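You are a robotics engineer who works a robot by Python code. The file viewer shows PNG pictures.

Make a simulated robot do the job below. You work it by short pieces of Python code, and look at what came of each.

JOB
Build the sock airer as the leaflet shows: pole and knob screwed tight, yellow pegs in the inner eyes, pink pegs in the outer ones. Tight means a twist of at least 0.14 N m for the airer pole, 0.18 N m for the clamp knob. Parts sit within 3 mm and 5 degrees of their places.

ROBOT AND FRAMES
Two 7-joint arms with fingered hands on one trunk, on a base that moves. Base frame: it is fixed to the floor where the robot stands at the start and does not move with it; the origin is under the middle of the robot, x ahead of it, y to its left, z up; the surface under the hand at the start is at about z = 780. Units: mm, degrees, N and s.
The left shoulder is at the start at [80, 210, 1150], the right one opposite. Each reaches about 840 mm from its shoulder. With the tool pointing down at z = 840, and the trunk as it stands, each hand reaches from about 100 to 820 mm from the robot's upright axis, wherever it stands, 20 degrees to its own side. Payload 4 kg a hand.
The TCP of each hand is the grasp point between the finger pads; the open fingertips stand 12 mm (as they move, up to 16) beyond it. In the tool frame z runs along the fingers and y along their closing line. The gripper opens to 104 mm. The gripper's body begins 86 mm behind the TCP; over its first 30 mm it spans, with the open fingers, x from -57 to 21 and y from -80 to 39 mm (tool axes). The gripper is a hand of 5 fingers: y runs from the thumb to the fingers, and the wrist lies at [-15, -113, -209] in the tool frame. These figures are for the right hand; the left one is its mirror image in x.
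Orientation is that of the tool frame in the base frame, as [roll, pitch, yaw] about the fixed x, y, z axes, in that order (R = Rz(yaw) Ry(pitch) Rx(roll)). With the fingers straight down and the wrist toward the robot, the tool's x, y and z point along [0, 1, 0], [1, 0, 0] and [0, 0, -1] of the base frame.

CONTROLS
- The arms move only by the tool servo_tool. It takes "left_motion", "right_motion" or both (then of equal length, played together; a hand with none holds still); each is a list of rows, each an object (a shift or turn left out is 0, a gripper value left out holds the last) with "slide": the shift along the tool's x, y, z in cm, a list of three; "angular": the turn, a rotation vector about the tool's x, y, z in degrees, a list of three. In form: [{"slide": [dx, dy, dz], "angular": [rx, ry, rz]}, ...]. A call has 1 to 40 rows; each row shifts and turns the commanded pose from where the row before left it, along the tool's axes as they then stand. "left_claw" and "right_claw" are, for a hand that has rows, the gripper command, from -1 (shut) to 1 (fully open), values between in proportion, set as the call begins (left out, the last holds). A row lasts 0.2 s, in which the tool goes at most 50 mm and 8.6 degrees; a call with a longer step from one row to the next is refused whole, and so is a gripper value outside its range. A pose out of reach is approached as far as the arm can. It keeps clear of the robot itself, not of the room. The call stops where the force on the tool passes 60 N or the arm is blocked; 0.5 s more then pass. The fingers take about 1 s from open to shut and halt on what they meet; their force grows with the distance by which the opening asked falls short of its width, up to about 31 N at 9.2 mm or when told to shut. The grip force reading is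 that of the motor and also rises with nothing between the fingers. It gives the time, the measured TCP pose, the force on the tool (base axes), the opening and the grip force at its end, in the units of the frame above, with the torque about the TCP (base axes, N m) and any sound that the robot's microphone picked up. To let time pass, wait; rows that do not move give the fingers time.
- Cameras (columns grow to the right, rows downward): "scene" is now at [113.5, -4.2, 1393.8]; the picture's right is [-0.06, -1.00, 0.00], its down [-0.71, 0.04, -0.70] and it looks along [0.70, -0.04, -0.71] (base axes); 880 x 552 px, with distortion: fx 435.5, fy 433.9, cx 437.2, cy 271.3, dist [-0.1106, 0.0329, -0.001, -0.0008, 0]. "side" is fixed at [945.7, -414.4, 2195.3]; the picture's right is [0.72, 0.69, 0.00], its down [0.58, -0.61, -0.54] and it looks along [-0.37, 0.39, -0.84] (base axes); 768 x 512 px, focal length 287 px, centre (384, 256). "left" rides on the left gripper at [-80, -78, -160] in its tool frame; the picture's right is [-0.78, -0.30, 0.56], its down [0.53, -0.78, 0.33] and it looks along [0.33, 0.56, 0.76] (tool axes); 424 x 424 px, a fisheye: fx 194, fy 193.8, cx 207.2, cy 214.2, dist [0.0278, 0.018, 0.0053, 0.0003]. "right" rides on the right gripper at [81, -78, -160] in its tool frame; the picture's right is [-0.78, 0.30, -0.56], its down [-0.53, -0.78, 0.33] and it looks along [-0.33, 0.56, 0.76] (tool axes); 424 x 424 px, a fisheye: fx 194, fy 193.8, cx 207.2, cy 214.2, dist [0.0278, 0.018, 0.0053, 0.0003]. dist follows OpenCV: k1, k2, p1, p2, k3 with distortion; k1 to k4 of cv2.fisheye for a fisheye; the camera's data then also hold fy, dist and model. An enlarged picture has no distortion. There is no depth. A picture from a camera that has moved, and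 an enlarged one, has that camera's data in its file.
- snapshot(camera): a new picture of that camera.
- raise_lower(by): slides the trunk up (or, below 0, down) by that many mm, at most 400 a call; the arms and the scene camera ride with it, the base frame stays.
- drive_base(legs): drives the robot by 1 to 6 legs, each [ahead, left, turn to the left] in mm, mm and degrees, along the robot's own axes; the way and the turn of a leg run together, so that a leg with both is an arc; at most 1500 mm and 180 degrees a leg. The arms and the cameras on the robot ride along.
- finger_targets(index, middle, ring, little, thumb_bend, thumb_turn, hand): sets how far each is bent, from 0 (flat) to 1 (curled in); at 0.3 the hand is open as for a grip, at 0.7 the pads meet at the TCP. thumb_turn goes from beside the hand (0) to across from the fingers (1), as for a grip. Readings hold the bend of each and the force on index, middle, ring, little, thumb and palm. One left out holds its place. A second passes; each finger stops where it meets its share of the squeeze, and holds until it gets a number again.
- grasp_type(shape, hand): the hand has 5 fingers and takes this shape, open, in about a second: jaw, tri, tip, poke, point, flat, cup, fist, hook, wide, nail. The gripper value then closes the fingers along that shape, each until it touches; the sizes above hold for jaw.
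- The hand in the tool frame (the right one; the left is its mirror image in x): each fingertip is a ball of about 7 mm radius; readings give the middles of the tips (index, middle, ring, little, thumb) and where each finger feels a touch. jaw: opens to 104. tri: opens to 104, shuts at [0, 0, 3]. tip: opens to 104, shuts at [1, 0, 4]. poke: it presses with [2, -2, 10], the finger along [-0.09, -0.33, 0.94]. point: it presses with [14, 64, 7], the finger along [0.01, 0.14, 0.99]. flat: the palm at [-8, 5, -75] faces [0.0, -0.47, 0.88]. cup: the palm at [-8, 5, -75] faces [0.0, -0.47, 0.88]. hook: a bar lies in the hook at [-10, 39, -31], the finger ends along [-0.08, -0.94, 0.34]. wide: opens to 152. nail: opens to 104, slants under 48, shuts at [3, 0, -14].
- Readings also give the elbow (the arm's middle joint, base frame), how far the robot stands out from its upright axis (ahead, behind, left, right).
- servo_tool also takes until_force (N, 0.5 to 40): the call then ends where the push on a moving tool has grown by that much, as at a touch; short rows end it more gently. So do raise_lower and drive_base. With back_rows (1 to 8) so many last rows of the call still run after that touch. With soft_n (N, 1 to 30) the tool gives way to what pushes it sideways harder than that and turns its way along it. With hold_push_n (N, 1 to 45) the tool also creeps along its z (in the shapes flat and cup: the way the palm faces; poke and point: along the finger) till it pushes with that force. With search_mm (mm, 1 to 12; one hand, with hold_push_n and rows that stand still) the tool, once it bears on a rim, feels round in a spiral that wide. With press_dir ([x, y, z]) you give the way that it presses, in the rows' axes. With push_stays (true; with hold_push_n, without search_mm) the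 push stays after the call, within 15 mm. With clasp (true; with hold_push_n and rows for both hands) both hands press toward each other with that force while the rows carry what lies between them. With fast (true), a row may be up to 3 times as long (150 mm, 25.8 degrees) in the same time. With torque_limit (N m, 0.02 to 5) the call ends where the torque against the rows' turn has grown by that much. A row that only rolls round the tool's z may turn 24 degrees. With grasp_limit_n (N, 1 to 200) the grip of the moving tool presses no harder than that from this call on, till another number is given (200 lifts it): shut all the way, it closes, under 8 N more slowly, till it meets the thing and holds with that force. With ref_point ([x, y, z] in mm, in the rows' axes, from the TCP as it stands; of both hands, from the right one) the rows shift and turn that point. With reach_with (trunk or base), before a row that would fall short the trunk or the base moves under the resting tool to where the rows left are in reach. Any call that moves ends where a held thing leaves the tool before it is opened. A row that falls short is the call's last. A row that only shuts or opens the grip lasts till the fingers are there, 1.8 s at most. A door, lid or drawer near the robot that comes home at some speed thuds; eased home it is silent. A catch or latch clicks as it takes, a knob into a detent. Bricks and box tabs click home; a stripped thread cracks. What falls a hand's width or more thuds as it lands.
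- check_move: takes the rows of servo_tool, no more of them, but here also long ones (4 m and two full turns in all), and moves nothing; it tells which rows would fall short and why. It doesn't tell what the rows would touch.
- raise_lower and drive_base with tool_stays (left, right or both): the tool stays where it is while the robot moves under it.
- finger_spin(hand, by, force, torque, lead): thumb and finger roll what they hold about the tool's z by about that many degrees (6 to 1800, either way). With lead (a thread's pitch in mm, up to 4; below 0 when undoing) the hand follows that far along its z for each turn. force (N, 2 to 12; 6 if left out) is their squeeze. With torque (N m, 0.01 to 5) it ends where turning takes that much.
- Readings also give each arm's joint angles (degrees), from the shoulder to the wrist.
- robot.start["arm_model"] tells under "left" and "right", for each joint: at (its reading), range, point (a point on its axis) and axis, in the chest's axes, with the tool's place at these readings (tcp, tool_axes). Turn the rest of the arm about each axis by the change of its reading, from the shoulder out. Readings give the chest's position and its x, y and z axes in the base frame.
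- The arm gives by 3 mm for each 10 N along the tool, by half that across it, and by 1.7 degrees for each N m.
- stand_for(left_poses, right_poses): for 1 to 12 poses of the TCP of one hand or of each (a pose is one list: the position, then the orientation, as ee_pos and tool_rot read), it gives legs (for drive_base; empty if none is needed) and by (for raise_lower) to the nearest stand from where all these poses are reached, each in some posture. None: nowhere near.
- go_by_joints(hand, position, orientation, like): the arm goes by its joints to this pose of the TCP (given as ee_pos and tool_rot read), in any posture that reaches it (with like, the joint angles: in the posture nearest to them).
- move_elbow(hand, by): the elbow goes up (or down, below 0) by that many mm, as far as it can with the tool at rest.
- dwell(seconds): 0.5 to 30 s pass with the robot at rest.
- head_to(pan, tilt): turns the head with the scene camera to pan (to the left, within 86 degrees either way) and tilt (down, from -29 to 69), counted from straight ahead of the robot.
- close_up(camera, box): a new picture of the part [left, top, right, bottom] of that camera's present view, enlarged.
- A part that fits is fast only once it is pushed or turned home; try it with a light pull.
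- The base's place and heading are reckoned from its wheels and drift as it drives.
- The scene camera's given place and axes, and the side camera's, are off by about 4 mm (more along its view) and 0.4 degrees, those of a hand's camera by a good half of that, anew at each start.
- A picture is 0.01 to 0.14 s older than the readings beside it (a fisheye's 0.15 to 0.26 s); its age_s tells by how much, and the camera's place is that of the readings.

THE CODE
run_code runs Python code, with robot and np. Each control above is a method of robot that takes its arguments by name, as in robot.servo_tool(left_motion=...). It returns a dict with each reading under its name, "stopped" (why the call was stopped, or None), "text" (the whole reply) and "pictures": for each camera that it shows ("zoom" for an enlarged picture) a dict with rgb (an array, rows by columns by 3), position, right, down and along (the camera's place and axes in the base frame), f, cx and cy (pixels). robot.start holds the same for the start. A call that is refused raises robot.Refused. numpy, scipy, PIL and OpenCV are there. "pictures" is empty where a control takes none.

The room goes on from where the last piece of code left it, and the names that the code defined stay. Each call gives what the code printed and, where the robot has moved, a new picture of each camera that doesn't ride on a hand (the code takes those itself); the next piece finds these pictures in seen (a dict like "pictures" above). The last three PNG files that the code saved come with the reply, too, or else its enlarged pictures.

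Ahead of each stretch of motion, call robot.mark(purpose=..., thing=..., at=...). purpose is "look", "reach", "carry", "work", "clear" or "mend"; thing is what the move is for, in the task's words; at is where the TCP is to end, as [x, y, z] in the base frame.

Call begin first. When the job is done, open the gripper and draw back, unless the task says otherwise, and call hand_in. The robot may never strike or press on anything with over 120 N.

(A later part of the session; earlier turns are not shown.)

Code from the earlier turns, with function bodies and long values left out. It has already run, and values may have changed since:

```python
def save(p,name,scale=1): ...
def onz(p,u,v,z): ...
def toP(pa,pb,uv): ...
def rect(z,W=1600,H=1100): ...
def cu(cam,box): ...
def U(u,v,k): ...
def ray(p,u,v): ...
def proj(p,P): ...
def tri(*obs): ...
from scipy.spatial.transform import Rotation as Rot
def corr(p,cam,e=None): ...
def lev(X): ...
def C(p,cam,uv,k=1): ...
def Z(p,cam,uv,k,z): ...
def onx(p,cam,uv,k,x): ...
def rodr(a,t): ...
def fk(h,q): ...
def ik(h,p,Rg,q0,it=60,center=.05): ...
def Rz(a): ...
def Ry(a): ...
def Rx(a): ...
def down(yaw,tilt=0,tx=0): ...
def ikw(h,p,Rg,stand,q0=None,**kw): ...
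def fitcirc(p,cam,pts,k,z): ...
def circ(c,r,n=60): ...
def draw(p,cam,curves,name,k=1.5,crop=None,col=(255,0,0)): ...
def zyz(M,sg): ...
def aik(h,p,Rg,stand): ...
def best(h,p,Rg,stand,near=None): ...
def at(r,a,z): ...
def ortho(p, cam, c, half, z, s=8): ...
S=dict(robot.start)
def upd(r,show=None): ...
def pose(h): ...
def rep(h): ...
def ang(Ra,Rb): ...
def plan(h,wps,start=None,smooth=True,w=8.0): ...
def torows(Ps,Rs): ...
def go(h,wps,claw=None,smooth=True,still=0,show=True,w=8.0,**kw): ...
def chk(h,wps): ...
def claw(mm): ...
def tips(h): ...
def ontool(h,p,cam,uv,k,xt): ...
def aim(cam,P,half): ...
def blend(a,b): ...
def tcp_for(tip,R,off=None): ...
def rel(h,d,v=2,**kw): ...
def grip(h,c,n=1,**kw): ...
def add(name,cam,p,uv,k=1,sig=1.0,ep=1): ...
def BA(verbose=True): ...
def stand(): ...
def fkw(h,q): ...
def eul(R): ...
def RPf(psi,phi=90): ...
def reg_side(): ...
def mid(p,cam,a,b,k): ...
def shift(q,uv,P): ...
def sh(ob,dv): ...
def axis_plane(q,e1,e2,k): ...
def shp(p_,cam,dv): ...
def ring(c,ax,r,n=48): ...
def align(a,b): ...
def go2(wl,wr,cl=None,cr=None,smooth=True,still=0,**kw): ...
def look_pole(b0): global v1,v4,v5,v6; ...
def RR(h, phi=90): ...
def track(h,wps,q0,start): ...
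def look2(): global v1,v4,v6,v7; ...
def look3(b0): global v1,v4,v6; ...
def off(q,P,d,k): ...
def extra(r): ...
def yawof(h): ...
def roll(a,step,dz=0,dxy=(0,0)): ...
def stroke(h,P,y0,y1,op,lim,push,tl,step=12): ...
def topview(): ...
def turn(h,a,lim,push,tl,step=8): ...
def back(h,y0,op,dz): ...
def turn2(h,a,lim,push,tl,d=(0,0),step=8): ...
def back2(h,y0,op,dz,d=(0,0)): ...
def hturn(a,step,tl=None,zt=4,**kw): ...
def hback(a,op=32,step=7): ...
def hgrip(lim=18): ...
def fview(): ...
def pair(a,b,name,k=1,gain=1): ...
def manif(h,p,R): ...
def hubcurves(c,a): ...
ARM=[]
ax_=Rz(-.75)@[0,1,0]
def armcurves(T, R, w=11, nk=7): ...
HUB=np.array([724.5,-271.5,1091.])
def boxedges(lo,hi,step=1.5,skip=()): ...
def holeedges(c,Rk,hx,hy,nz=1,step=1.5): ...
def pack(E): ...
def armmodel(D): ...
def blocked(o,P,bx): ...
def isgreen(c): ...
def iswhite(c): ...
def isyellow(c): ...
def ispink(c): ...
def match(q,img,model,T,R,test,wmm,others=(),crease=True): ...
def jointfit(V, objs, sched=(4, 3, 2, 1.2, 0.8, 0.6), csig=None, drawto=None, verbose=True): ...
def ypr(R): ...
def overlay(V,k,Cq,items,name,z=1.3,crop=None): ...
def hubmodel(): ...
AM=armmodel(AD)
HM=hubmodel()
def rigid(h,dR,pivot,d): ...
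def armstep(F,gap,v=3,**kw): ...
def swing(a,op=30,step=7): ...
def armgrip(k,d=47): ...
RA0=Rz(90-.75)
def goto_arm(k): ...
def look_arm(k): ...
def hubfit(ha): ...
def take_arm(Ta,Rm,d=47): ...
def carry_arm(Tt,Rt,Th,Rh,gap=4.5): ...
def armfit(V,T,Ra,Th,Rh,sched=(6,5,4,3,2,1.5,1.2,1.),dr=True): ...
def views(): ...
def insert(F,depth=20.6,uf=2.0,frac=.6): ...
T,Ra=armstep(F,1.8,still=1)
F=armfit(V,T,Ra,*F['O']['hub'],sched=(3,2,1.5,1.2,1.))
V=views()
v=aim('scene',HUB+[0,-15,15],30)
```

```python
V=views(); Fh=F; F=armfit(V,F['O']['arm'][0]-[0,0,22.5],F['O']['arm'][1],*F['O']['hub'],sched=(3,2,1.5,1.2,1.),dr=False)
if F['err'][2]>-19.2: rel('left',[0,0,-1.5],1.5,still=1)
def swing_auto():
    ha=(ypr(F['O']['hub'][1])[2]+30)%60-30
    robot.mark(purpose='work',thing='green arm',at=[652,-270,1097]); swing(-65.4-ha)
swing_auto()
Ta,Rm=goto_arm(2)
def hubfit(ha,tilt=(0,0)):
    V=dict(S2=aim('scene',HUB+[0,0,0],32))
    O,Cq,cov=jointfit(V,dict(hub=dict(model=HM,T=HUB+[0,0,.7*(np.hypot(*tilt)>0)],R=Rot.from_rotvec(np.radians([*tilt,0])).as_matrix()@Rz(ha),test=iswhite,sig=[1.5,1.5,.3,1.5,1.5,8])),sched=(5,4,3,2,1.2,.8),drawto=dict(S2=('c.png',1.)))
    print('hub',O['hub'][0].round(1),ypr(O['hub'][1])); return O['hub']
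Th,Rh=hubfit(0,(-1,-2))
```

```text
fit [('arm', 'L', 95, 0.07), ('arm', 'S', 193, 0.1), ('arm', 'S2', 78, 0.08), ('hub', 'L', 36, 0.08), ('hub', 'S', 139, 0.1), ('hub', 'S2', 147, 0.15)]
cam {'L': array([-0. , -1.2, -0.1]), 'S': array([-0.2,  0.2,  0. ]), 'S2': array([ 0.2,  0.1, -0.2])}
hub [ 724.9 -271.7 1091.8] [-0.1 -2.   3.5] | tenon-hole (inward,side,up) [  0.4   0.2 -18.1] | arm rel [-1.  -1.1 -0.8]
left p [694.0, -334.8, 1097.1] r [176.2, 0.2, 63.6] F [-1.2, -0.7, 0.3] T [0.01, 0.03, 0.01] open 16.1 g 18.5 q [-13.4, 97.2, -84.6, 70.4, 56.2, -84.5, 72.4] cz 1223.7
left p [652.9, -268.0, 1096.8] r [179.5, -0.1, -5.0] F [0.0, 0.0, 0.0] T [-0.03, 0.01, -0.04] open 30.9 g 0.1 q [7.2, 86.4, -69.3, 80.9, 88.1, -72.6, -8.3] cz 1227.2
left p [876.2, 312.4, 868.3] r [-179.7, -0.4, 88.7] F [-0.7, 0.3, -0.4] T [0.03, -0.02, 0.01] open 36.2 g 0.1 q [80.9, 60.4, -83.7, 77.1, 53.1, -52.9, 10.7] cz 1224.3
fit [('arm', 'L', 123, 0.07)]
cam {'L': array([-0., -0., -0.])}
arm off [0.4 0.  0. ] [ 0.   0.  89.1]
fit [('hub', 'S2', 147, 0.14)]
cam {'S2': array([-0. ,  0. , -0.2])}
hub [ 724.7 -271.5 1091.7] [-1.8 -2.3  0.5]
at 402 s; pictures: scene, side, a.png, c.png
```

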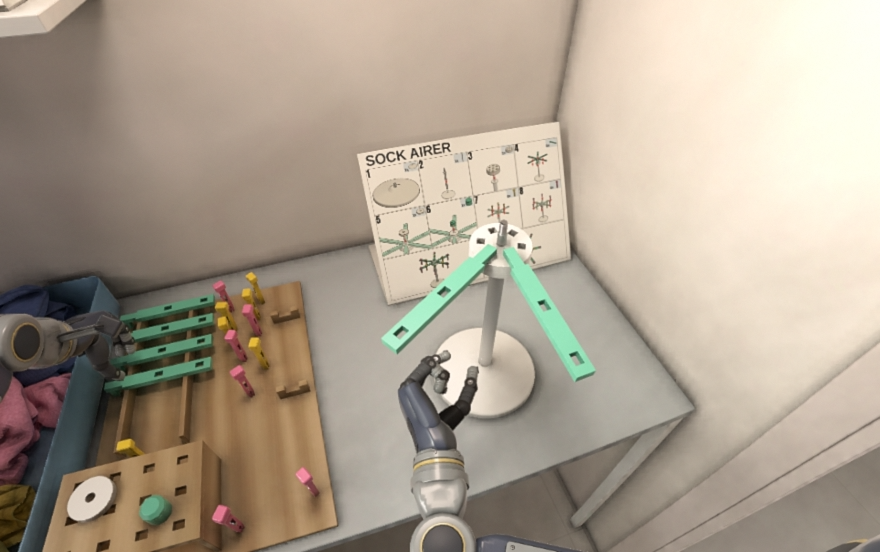

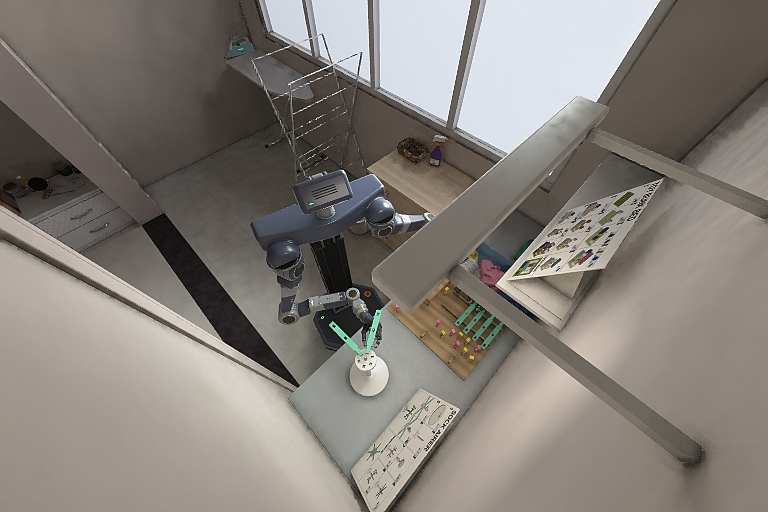

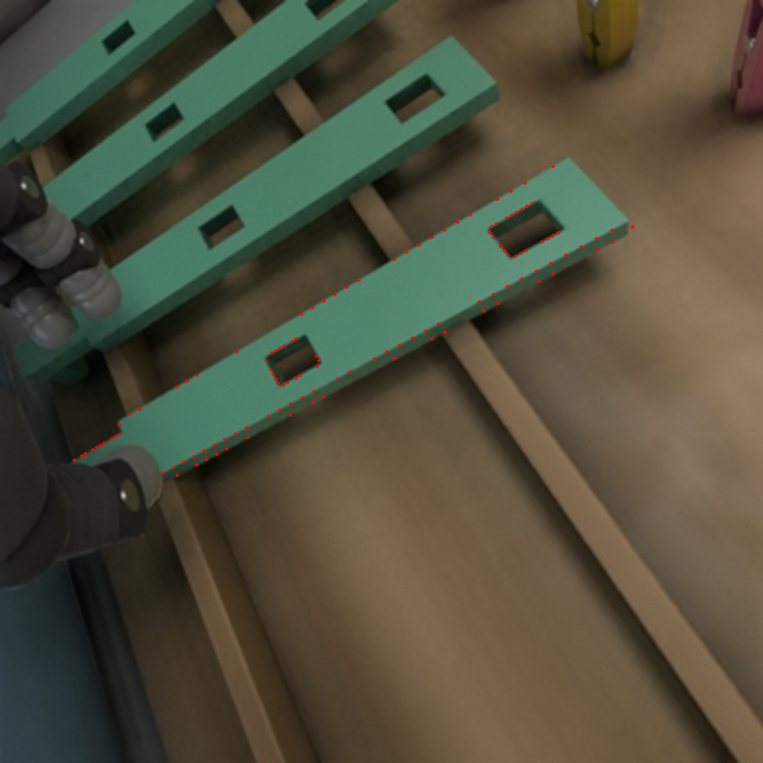

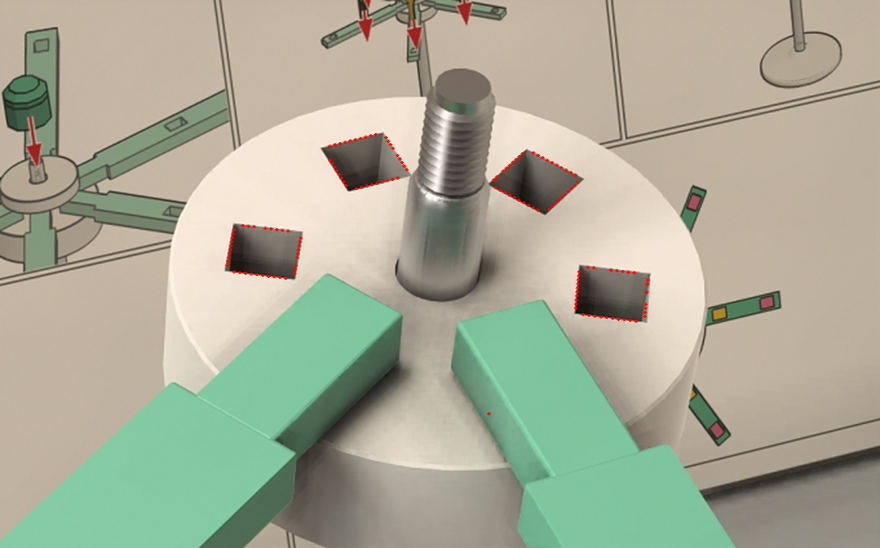

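```python
def hubmodel():
    E=[]
    for k in range(6): E+=holeedges(Rz(60*k)@[26,0,0],Rz(60*k),5.08,5.08,step=1.)
    for a in np.arange(0,360,3.):
        n=Rz(a)@[1,0,0]; E.append((n*39.8-[0,0,21.8],Rz(a)@[0,1,0],n,np.array([0,0,-1.]),0)); E.append((n*39.8-[0,0,.2],Rz(a)@[0,1,0],n,np.array([0,0,1.]),0))
    return pack(E),[]
HM=hubmodel()
def iswhite2(c): return (c.min(-1)>120)&(c.max(-1)<1.35*c.min(-1))
def views():
    pl,Rl=pose('left')
    return dict(L=aim('left',pl+Rl@[-20,-25,15],100),S=aim('scene',pl+Rl@[-10,-35,10],66),S2=aim('scene',HUB+[0,-15,15],30))
def armfit(V,T,Ra,Th,Rh,sched=(6,5,4,3,2,1.5,1.2,1.),dr=True,nb=None):
    k=min(range(6),key=lambda k:abs((ypr(Rh)[2]+60*k-180+180)%360-180)); Rn=Rh@Rz(60*k+180)
    if nb is None: nb=(Th+Rh@Rz(60*k)@[26,0,9.5],Rn@Ry(-1.5))
    objs=dict(arm=dict(model=AM,T=T,R=Ra,test=isgreen,sig=[4,4,3,3,3,3]),hub=dict(model=HM,T=Th.copy(),R=Rh,test=iswhite2,sig=[2,2,.5,1,1,3],crease=False),
              nb=dict(model=AM,T=nb[0],R=nb[1],test=isgreen,sig=[.7,.7,.7,2,2,3]))
    O,Cq,cov=jointfit({k:V[k] for k in ('L','S','S2')},objs,sched=sched,drawto=dict(L=('a.png',1.6),S2=('c.png',1.)) if dr else None)
    Ta,Rm=O['arm']; Th,Rh=O['hub']; tb=Ta+Rm@[0,0,-29.3]
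    k=min(range(6),key=lambda k:np.linalg.norm((Th+Rh@Rz(60*k)@[26,0,0]-tb)[:2])); Rg=Rh@Rz(60*k+180); hole=Th+Rh@Rz(60*k)@[26,0,0]
    err=Rg.T@(tb-hole); dR=Rg@Rm.T
    print('hub',Th.round(1),ypr(Rh),'| tenon-hole (inward,side,up)',err.round(2),'| arm rel',ypr(Rg.T@Rm),'| nb',(Rn.T@(O['nb'][0]-Th)).round(1),ypr(Rn.T@O['nb'][1]))
    return dict(O=O,Cq=Cq,tb=tb,hole=hole,Rg=Rg,dR=dR,err=err)
def bring(Ta,Rm,Th,Rh):
    Tt,Rt=take_arm(Ta+[-.8,0,.8],Rm,d=48)
    T,Ra=carry_arm(Tt+[-1,0,-1.5],Rt,Th,Rh,gap=4.5)
    F=armfit(views(),T,Ra,Th,Rh,dr=False)
    T,Ra=armstep(F,1.5,still=1)
    return armfit(views(),T,Ra,*F['O']['hub'],sched=(3,2,1.5,1.2,1.),nb=F['O']['nb'])
F=bring(Ta,Rm,Th,Rh)
```

```text
left p [871.5, 309.1, 825.5] r [179.8, -0.1, 89.2] F [-0.8, 0.0, 0.6] T [0.0, 0.04, 0.0] open 36.2 g 0.0 q [81.3, 55.1, -85.6, 74.4, 48.9, -48.0, 10.2] cz 1224.3
left p [871.5, 309.1, 825.5] r [179.8, -0.1, 89.2] F [0.3, 0.1, -0.7] T [0.01, 0.0, 0.07] open 17.0 g 17.6 q [81.3, 55.1, -85.6, 74.4, 48.9, -48.0, 10.2] cz 1224.3
[[-8.6, 8.7, 4.4], [10.0, 7.7, 3.5], None, None, [0.3, -13.7, 3.2]] [8.9, 7.3, 0.1, 0.0, 16.1, 0.0]
fit [('arm', 'L', 102, 0.1)]
cam {'L': array([ 0., -0.,  0.])}
in hand [50.  -1.6  1.5] [-179.9    0.1    0.5]
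STOPPED: stopped in row 26 (left hand): the held thing left the tool; the commanded pose is now the measured one
left p [696.1, -277.8, 1174.7] r [178.4, 1.0, 63.1] F [-0.5, 0.1, -0.7] T [-0.02, -0.03, -0.03] open 0.3 g 4.4 q [-4.1, 104.8, -75.5, 77.1, 65.5, -92.3, 66.8] cz 1226.2
[[-8.6, 8.7, 4.4], [10.0, 7.7, 3.5], None, None, [0.3, -13.7, 3.2]] [0.0, 0.0, 0.0, 0.1, 0.0, 0.0]
fit [('hub', 'L', 6, 0.06), ('hub', 'S', 159, 0.08), ('hub', 'S2', 156, 0.13), ('nb', 'L', 57, 0.04), ('nb', 'S', 95, 0.06), ('nb', 'S2', 45, 0.05)]
cam {'L': array([-0.4, -1.5, -0.4]), 'S': array([ 0. ,  0.1, -0.3]), 'S2': array([ 0.2,  0.2, -0.2])}
hub [ 724.6 -271.4 1091.8] [-1.5 -2.3  0.7] | tenon-hole (inward,side,up) [-7.5 13.8 53.9] | arm rel [  1.2   0.7 122. ] | nb [-26.1  -0.2   9.8] [ 1.2 -1.1  0.1]
left p [682.1, -207.0, 1122.1] r [-179.5, -2.2, -59.0] F [0.4, 0.1, 0.6] T [0.01, 0.01, 0.0] open 0.3 g 17.9 q [1.6, 88.7, -60.0, 55.0, 108.0, -104.1, -73.4] cz 1226.3
fit [('arm', 'L', 25, 0.06), ('arm', 'S', 12, 0.1), ('arm', 'S2', 8, 0.1), ('hub', 'L', 62, 0.09), ('hub', 'S', 75, 0.07), ('hub', 'S2', 74, 0.14), ('nb', 'L', 31, 0.14), ('nb', 'S', 111, 0.1), ('nb', 'S2', 38, 0.06)]
cam {'L': array([ 2.7, -1.2,  0.3]), 'S': array([-0.2,  0.2, -0.4]), 'S2': array([-0. ,  0.2, -0.3])}
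hub [ 724.1 -271.4 1092.2] [-1.2 -2.1  0.6] | tenon-hole (inward,side,up) [ 3.5  0.9 -5.5] | arm rel [-2.4  2.9  0.3] | nb [-26.   -0.1   9.7] [ 1.2 -1.5 -0.1]
at 434 s; pictures: scene, side, a.png, c.png
```

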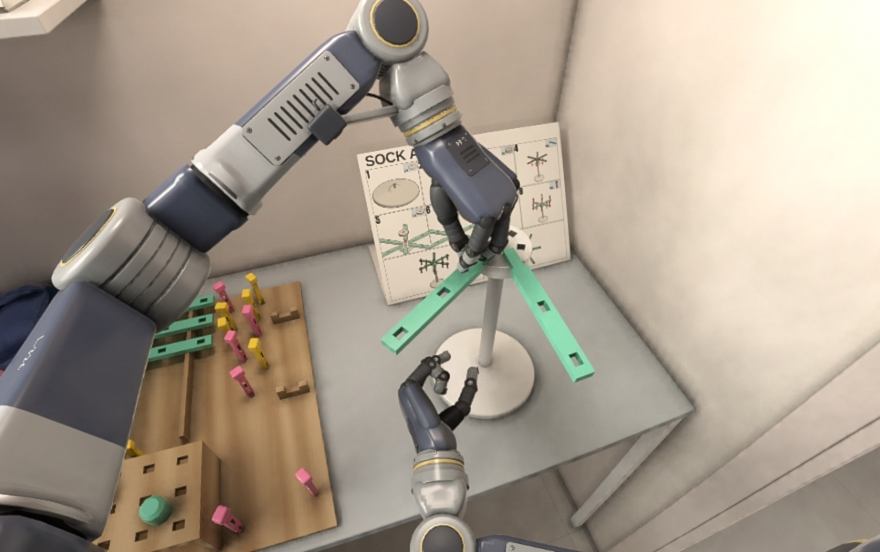

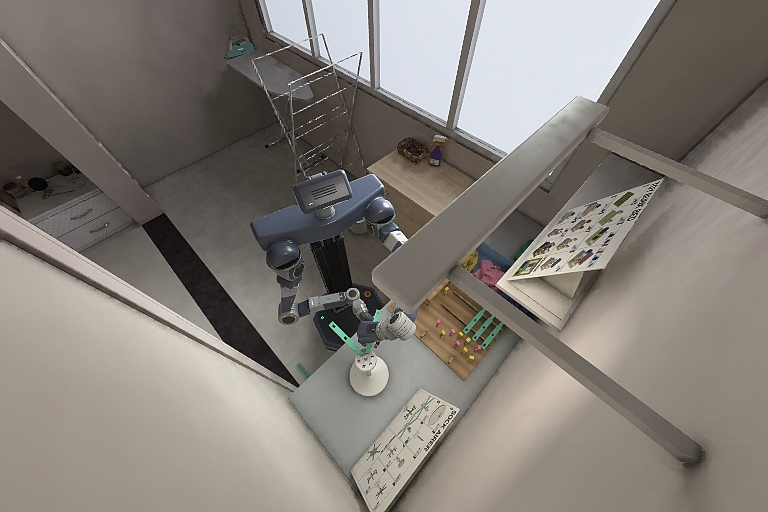

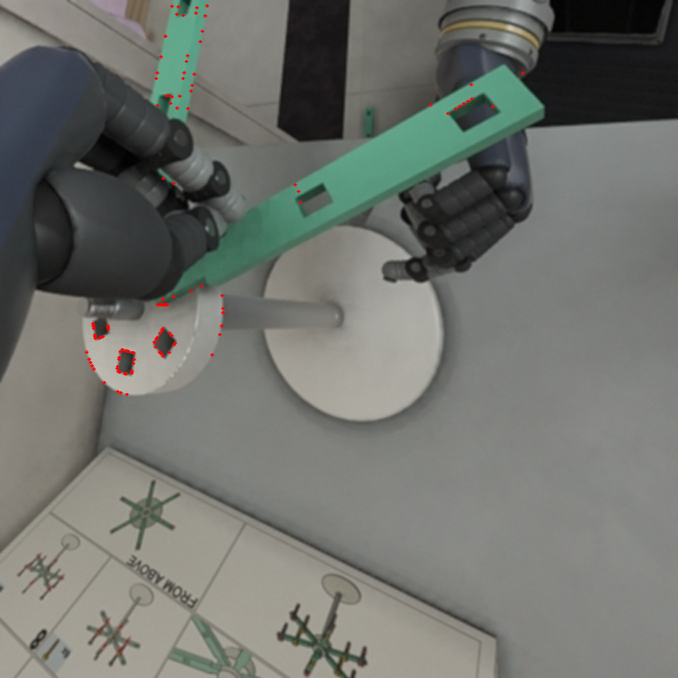

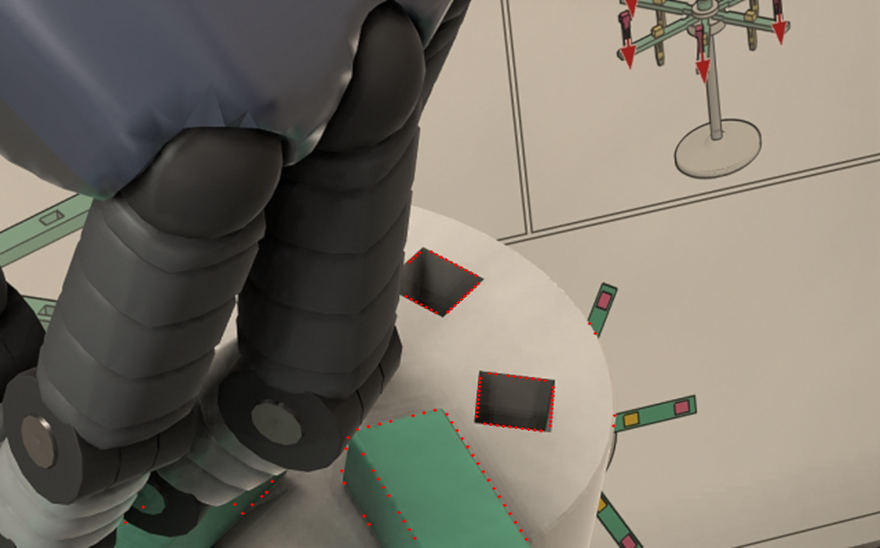

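```python
print([l for l in S['text'].split('\n') if 'sound' in l])
vd=cu('side',[270,340,345,390]); save(vd,'a.png',1.3)
p=robot.snapshot(camera='side')['pictures']['side']; Pf=Z(p,'side',(303,371),1,5); print(Pf)
vl=aim('left',Pf,30); save(vl,'b.png',1.5)
vs=robot.snapshot(camera='right')['pictures']['right']; save(vs,'c.png',1.8)
```

```text
[]
[ 236.9 -509.8    5. ]
at 434 s; pictures: a.png, b.png, c.png
```

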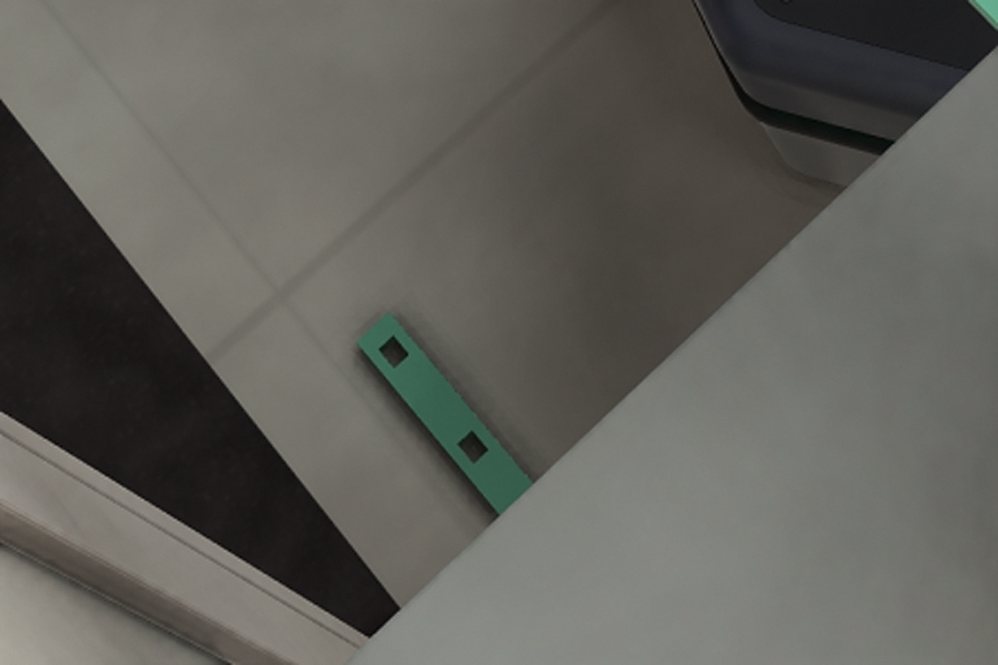

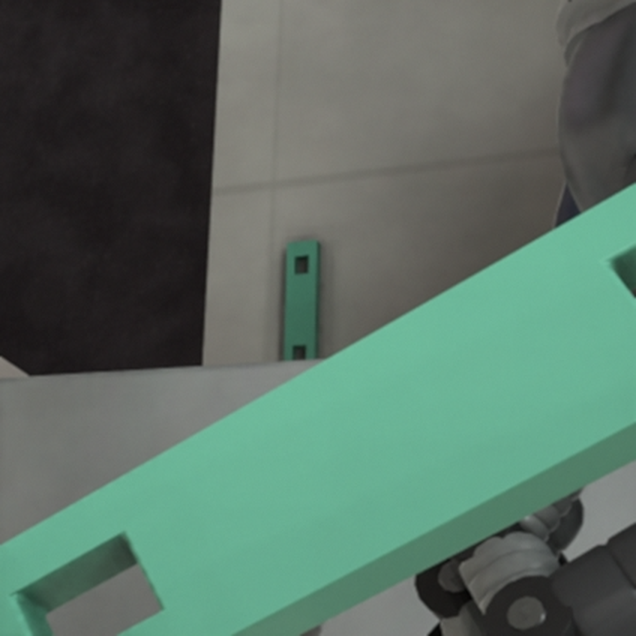

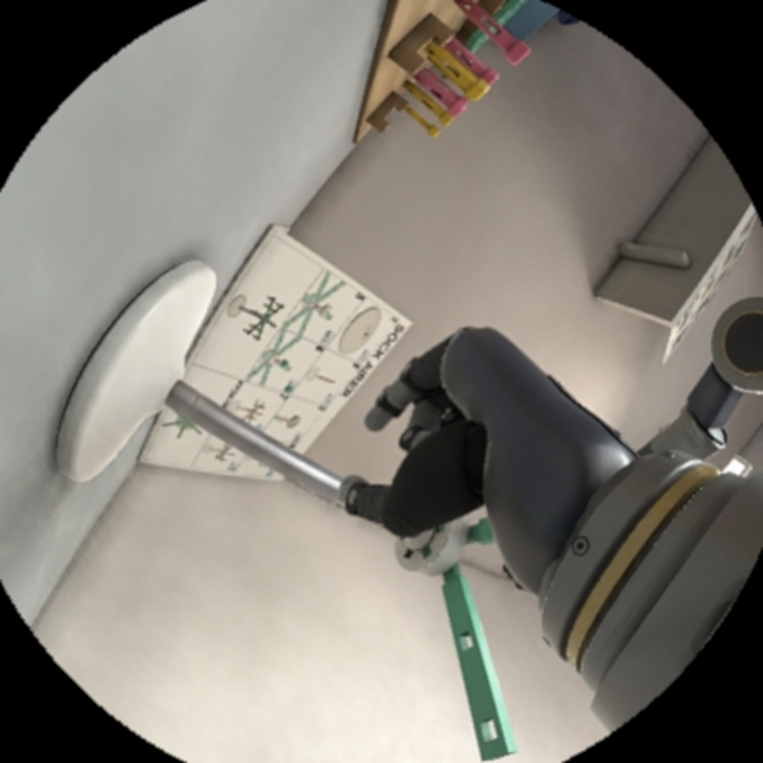

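```python
for uv in [(376,329),(394,351),(472,446)]: print(Z(vd,'side',uv,1.3,9).round(1))
class Halt(Exception): pass
def must(r):
    if r['stopped']: raise Halt(r['stopped'])
    return r
k=3; pl,Rl=pose('left'); g=armgrip(k,50)
robot.mark(purpose='mend',thing='green arm',at=[float(x) for x in g])
must(go('left',[(pl+[0,0,35],None,20),(np.array([780,0,1150]),down(-80),45),(g+[0,-30,150],down(-10),45),(g+[0,0,45],down(-.75),30)],claw=claw(36),still=1))
Ta,Rm=look_arm(k)
Th,Rh=hubfit(0.5,(-1.5,-2.2))
```

```text
[ 178.3 -507.2    9. ]
[ 194.7 -507.3    9. ]
[ 264.4 -507.8    9. ]
left p [927.1, 307.9, 869.4] r [179.7, 0.1, 88.8] F [-0.1, -0.2, 0.4] T [-0.03, 0.0, -0.03] open 35.9 g 0.0 q [68.5, 57.2, -69.7, 64.2, 50.0, -54.2, 3.5] cz 1226.4
fit [('arm', 'L', 114, 0.09)]
cam {'L': array([ 0., -0.,  0.])}
arm off [-2.4  3.1 -0. ] [ 0.  -0.  89.3]
fit [('hub', 'S2', 167, 0.11)]
cam {'S2': array([-0. ,  0. , -0.2])}
hub [ 724.7 -271.6 1091.7] [-1.8 -2.4  0.5]
at 439 s; pictures: scene, side, a.png, c.png
```

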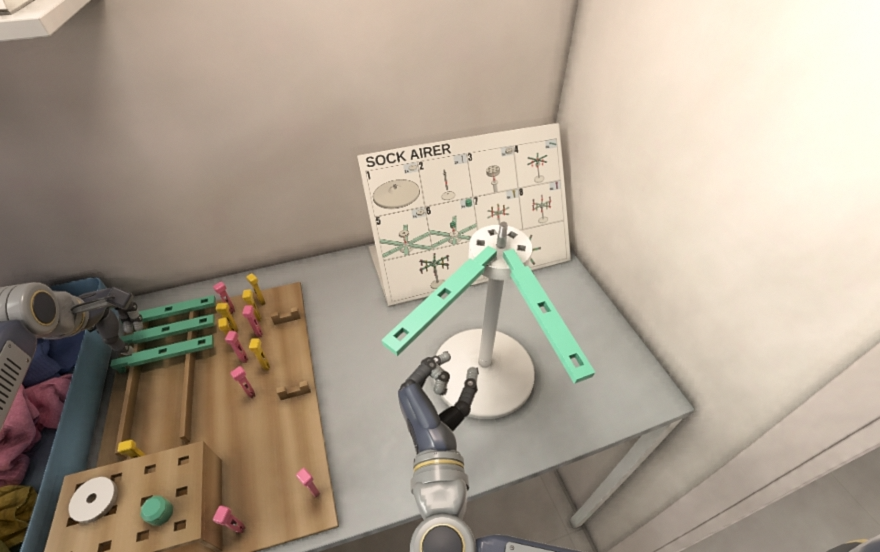

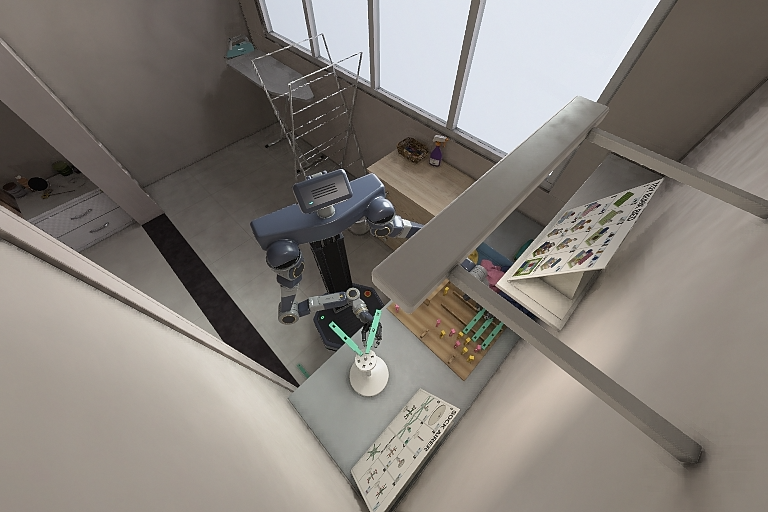

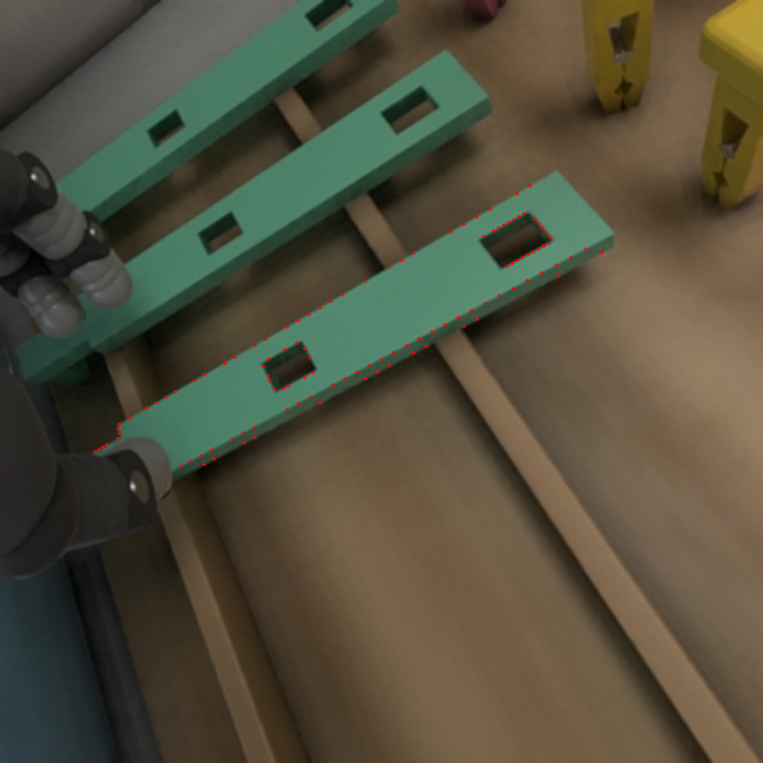

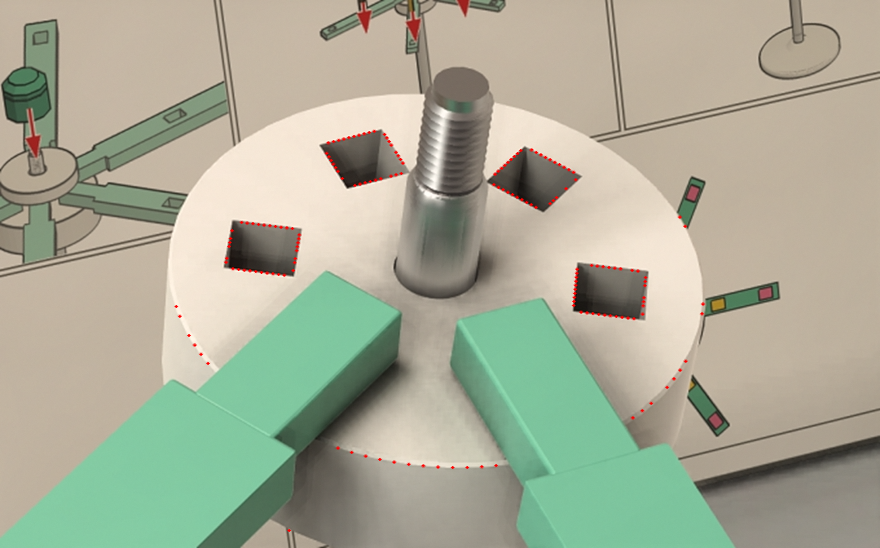

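```python
def fit_rack(k,zs=2):
    g=armgrip(k,50); V=dict(L=aim('left',g+[0,-40,0],90))
    O,Cq,cov=jointfit(V,dict(arm=dict(model=AM,T=ARM[k]+ax_*85,R=RA0,test=isgreen,sig=[3,3,zs,.2,.2,1])),sched=(5,4,3,2,1.5,1.5),csig=dict(L=.01),verbose=False)
    Ta,Rm=O['arm']; print('arm off',(Ta-ARM[k]-ax_*85).round(1),ypr(Rm)); return Ta,Rm
for i in range(2): fit_rack(3)
V=dict(D=aim('side',ARM[4],25))
O,Cq,cov=jointfit(V,dict(arm=dict(model=AM,T=ARM[4]+ax_*85,R=RA0,test=isgreen,sig=[3,3,.01,.01,.01,1])),sched=(5,4,3,2.5),csig=dict(D=.01)); print((O['arm'][0]-ARM[4]-ax_*85).round(1))
def lower_on(k,Ta,Rm,d=50,z=821.3):
    nom=ARM[k]+ax_*85; Tm=.5*(Ta+nom); g=Tm+Rm@[-d,0,0]+[1.,0,0]; g[2]=z; yw=ypr(Rm)[2]-90
    must(go('left',[(g+[0,0,10],down(yw),18),(g,None,6)],claw=claw(36),still=0))
    return fit_rack(k)
Ta2,Rm2=lower_on(3,Ta,Rm); pl,Rl=pose('left'); print('in tool',(Rl.T@(Ta2-pl)).round(1))
```

```text
arm off [-1.4  3.9 -2.6] [-0.  -0.1 89.3]
arm off [-1.4  3.9 -2.6] [-0.  -0.1 89.3]
fit [('arm', 'D', 163, 0.07)]
cam {'D': array([-0.,  0.,  0.])}
[ 2.9 -1.5 -0. ]
left p [924.0, 307.4, 822.4] r [-179.8, -0.1, 89.3] F [-1.1, 0.5, 2.5] T [0.03, -0.1, 0.05] open 35.9 g 0.1 q [67.8, 53.6, -71.6, 59.7, 48.5, -48.5, 2.4] cz 1226.2
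arm off [ 0.2  1.7 -0.9] [-0.  -0.  89.2]
in tool [50.7 -0.2 -0. ]
at 441 s; pictures: scene, side, 723_zoom.png, 725_zoom.png, 728_zoom.png
```

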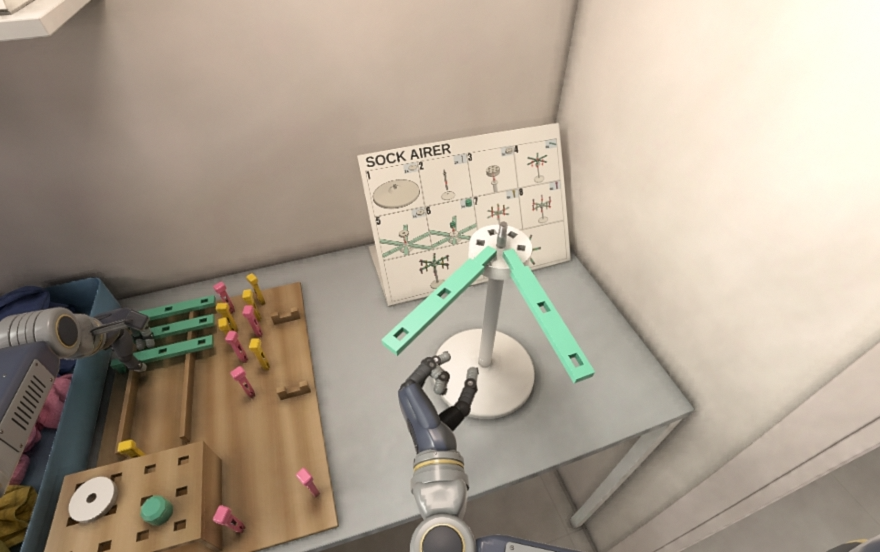

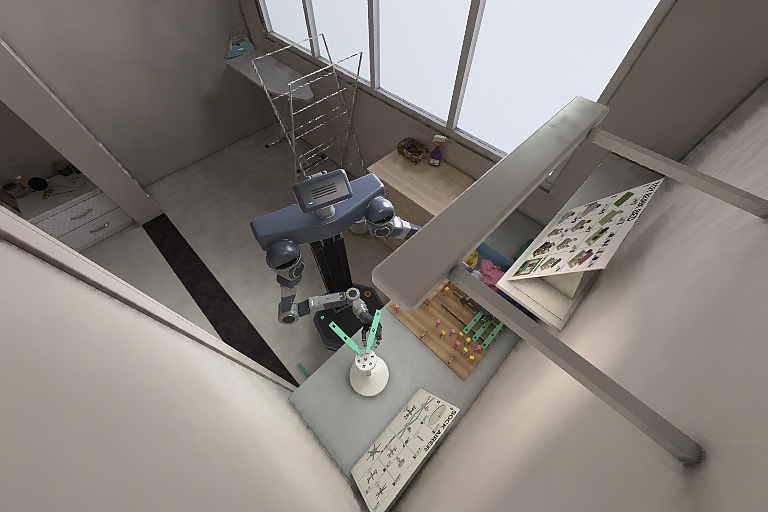

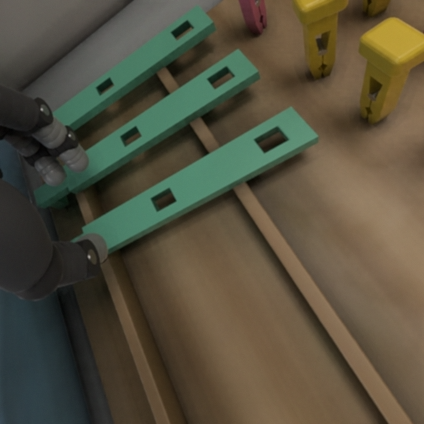

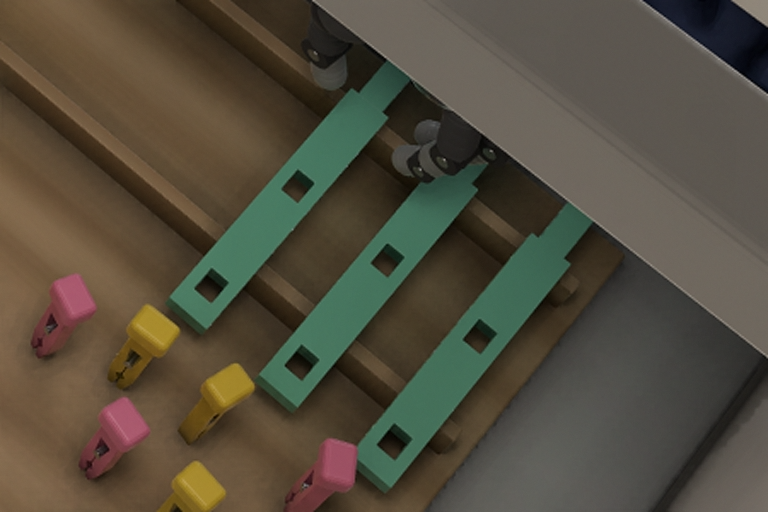

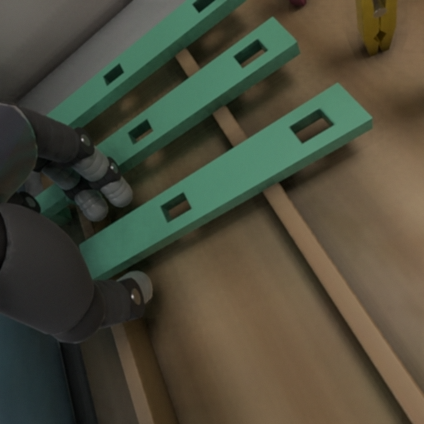

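```python
def close_arm(k,Ta2,dz):
    pl,Rl=pose('left')
    must(go('left',[(pl+[0,0,dz],None,1)],claw=-1,grasp_limit_n=18,smooth=False,still=2)); 
    t=S['left_touch']; print(t,S['left_finger forces'])
    pl,Rl=pose('left'); V=dict(L=aim('left',pl+Rl@[-45,0,0],90))
    O,Cq,cov=jointfit(V,dict(arm=dict(model=AM,T=Ta2,R=RA0,test=isgreen,sig=[3,3,2,.2,.2,2])),sched=(5,4,3,2,1.5,1.5),csig=dict(L=.01),drawto=dict(L=('a.png',1.5)),verbose=False)
    Tt=Rl.T@(O['arm'][0]-pl); Rt=Rl.T@O['arm'][1]; print('in hand',Tt.round(1),ypr(Rt),'touch centre',round((t[0][1]+t[1][1])/4+t[4][1]/2,1)); return Tt,Rt
Tt,Rt=close_arm(3,Ta2,-1.3)
v=aim('scene',pose('left')[0],16); save(v,'b.png',1)
```

```text
left p [924.1, 306.2, 821.3] r [-179.7, -0.1, 89.3] F [-0.4, 0.5, 0.0] T [0.01, 0.01, -0.04] open 15.6 g 18.0 q [67.7, 53.4, -71.7, 59.6, 48.5, -48.4, 2.4] cz 1226.1
[[-9.0, 10.0, 4.0], [8.9, 10.2, 4.3], None, None, [0.0, -12.1, 3.4]] [9.7, 7.9, 0.0, 0.0, 17.7, 0.1]
in hand [53.2 -1.2 -0.9] [179.7  -0.1   0.7] touch centre -1.0
at 443 s; pictures: scene, side, a.png, b.png
```

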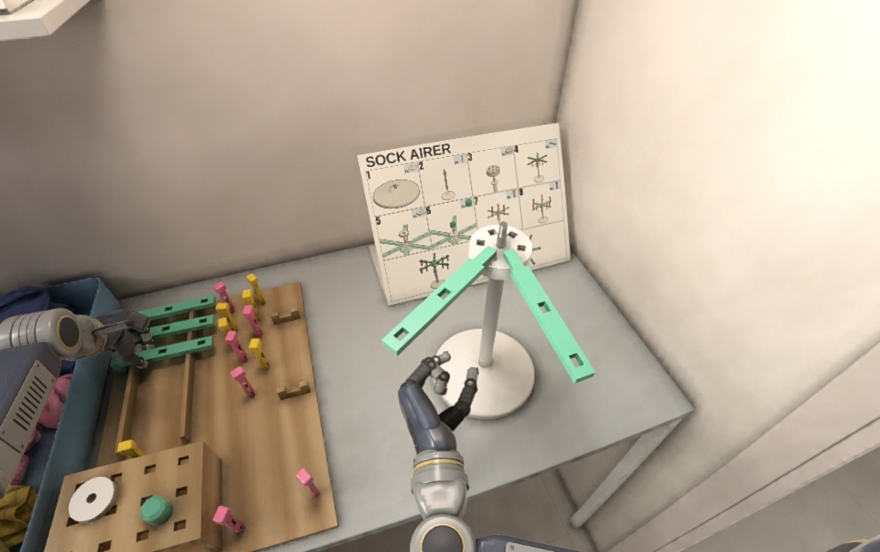

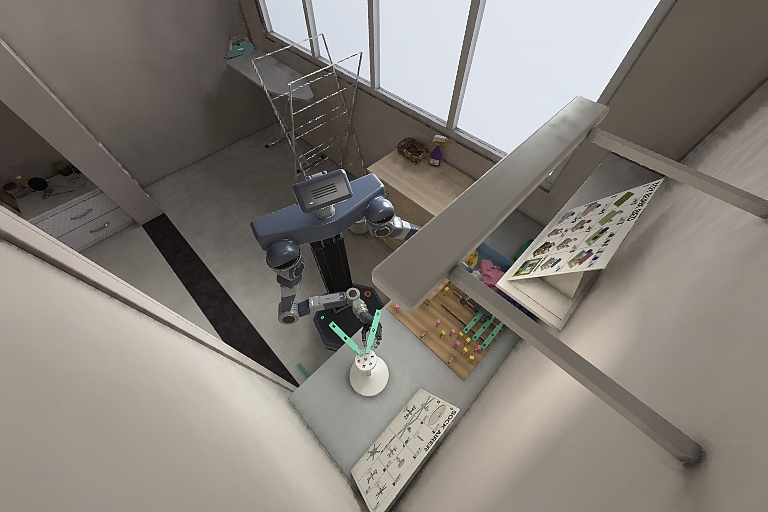

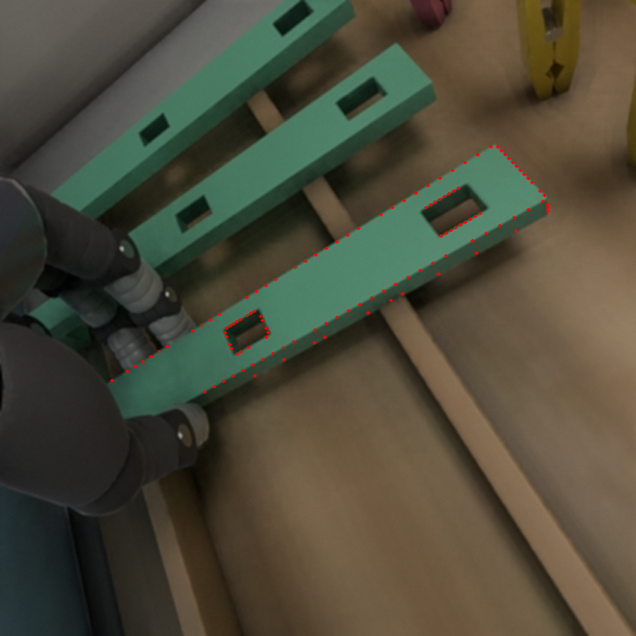

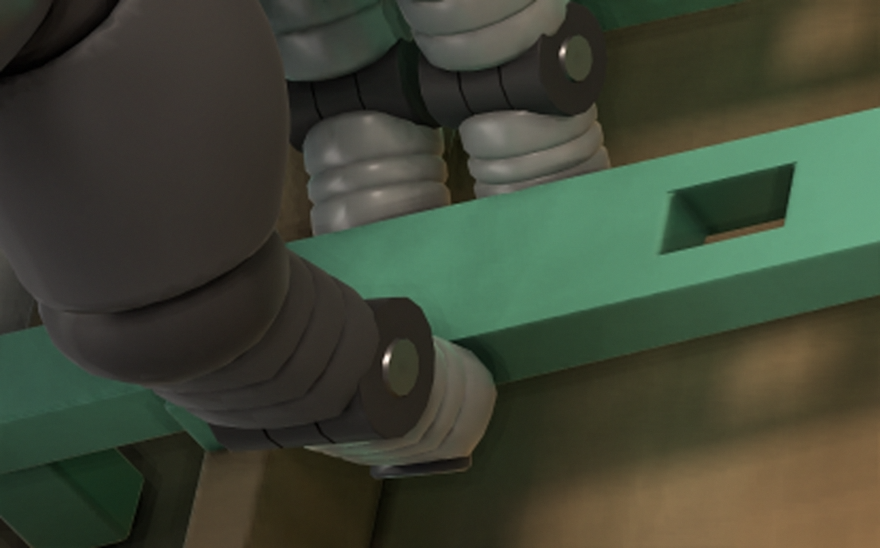

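```python
def carry_arm(Tt,Rt,Th,Rh,gap=4.5):
    pl,Rl=pose('left'); k=min(range(6),key=lambda k:abs((ypr(Rh)[2]+60*k-240+180)%360-180)); hole=Th+Rh@Rz(60*k)@[26,0,0]
    Rg=Rh@Rz(60*k+180); Rg_=Rg@Ry(1.0)@Rx(-1.2)
    Rn=Rg_@Rt.T; pt=hole+Rg@[0,0,29.3+gap]-Rn@Tt
    robot.mark(purpose='carry',thing='green arm',at=[float(x) for x in pt-[0,0,20+gap]])
    mid_=np.array([(pl[0]+pt[0])/2+10,130,1120])
    must(go('left',[(pl+[0,0,12],None,6),(pl+[0,0,95],None,28),(mid_,down(-10),45),(pt+[25,170,48],down(-24),45),(pt+[0,0,45],Rn,35),(pt+[0,0,12],Rn,20),(pt,Rn,6)],still=2))
    print(S.get('left_touch'),S['left_finger forces'])
    pl,Rl=pose('left'); return pl+Rl@Tt,Rl@Rt
def sane(F,lim=6):
    a=np.degrees(np.linalg.norm(Rot.from_matrix(F['dR']).as_rotvec()))
    if a>lim or np.abs(F['err'][:2]).max()>7 or not 0<F['err'][2]<14: raise Halt('fit out of bounds')
T,Ra=carry_arm(Tt+[-1,0,-1.5],Rt,Th,Rh)
F=armfit(views(),T,Ra,Th,Rh); sane(F)
T,Ra=armstep(F,1.5,still=1); must(S)
F=armfit(views(),T,Ra,*F['O']['hub'],sched=(3,2,1.5,1.2,1.),nb=F['O']['nb'])
```

```text
left p [686.0, -340.4, 1121.6] r [176.1, 1.4, 61.3] F [-0.6, -0.5, -0.3] T [-0.01, 0.01, 0.0] open 15.5 g 17.9 q [-14.2, 95.6, -76.7, 70.2, 52.8, -88.3, 67.5] cz 1223.8
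[[-8.6, 9.0, 4.2], [9.0, 9.6, 3.6], None, None, [-0.7, -13.4, 3.1]] [10.1, 7.5, 0.0, 0.1, 17.5, 0.0]
fit [('arm', 'L', 87, 0.05), ('arm', 'S', 218, 0.12), ('arm', 'S2', 100, 0.14), ('hub', 'L', 22, 0.09), ('hub', 'S', 130, 0.08), ('hub', 'S2', 137, 0.14), ('nb', 'L', 50, 0.06), ('nb', 'S', 140, 0.08), ('nb', 'S2', 45, 0.15)]
cam {'L': array([ 0. , -2.2,  0.2]), 'S': array([ 0.2,  0.2, -0.6]), 'S2': array([ 0.2,  0.2, -0.4])}
hub [ 724.6 -271.2 1091.8] [-1.6 -2.2  0.4] | tenon-hole (inward,side,up) [-3.8 -3.7  2.9] | arm rel [-0.8  2.  -3.3] | nb [-26.4  -0.2  10.2] [ 0.6 -1.4  0.2]
left p [685.9, -337.5, 1119.5] r [176.8, -0.8, 64.6] F [-0.8, 0.0, -0.8] T [0.0, 0.01, 0.0] open 15.3 g 18.1 q [-16.4, 96.0, -77.8, 67.9, 52.2, -91.2, 69.1] cz 1223.8
fit [('arm', 'L', 84, 0.08), ('arm', 'S', 205, 0.12), ('arm', 'S2', 105, 0.17), ('hub', 'L', 2, 0.27), ('hub', 'S', 120, 0.08), ('hub', 'S2', 128, 0.13), ('nb', 'L', 44, 0.05), ('nb', 'S', 146, 0.08), ('nb', 'S2', 43, 0.15)]
cam {'L': array([-1.2, -0.5,  1.1]), 'S': array([ 0.1,  0.1, -0.4]), 'S2': array([ 0.2,  0.1, -0.3])}
hub [ 724.4 -271.2 1092. ] [-1.6 -2.5  0.3] | tenon-hole (inward,side,up) [-1.3  0.8  0.2] | arm rel [0.5 0.2 0.8] | nb [-26.2  -0.4   9.9] [ 0.4 -1.7  0.3]
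at 452 s; pictures: scene, side, a.png, c.png
```

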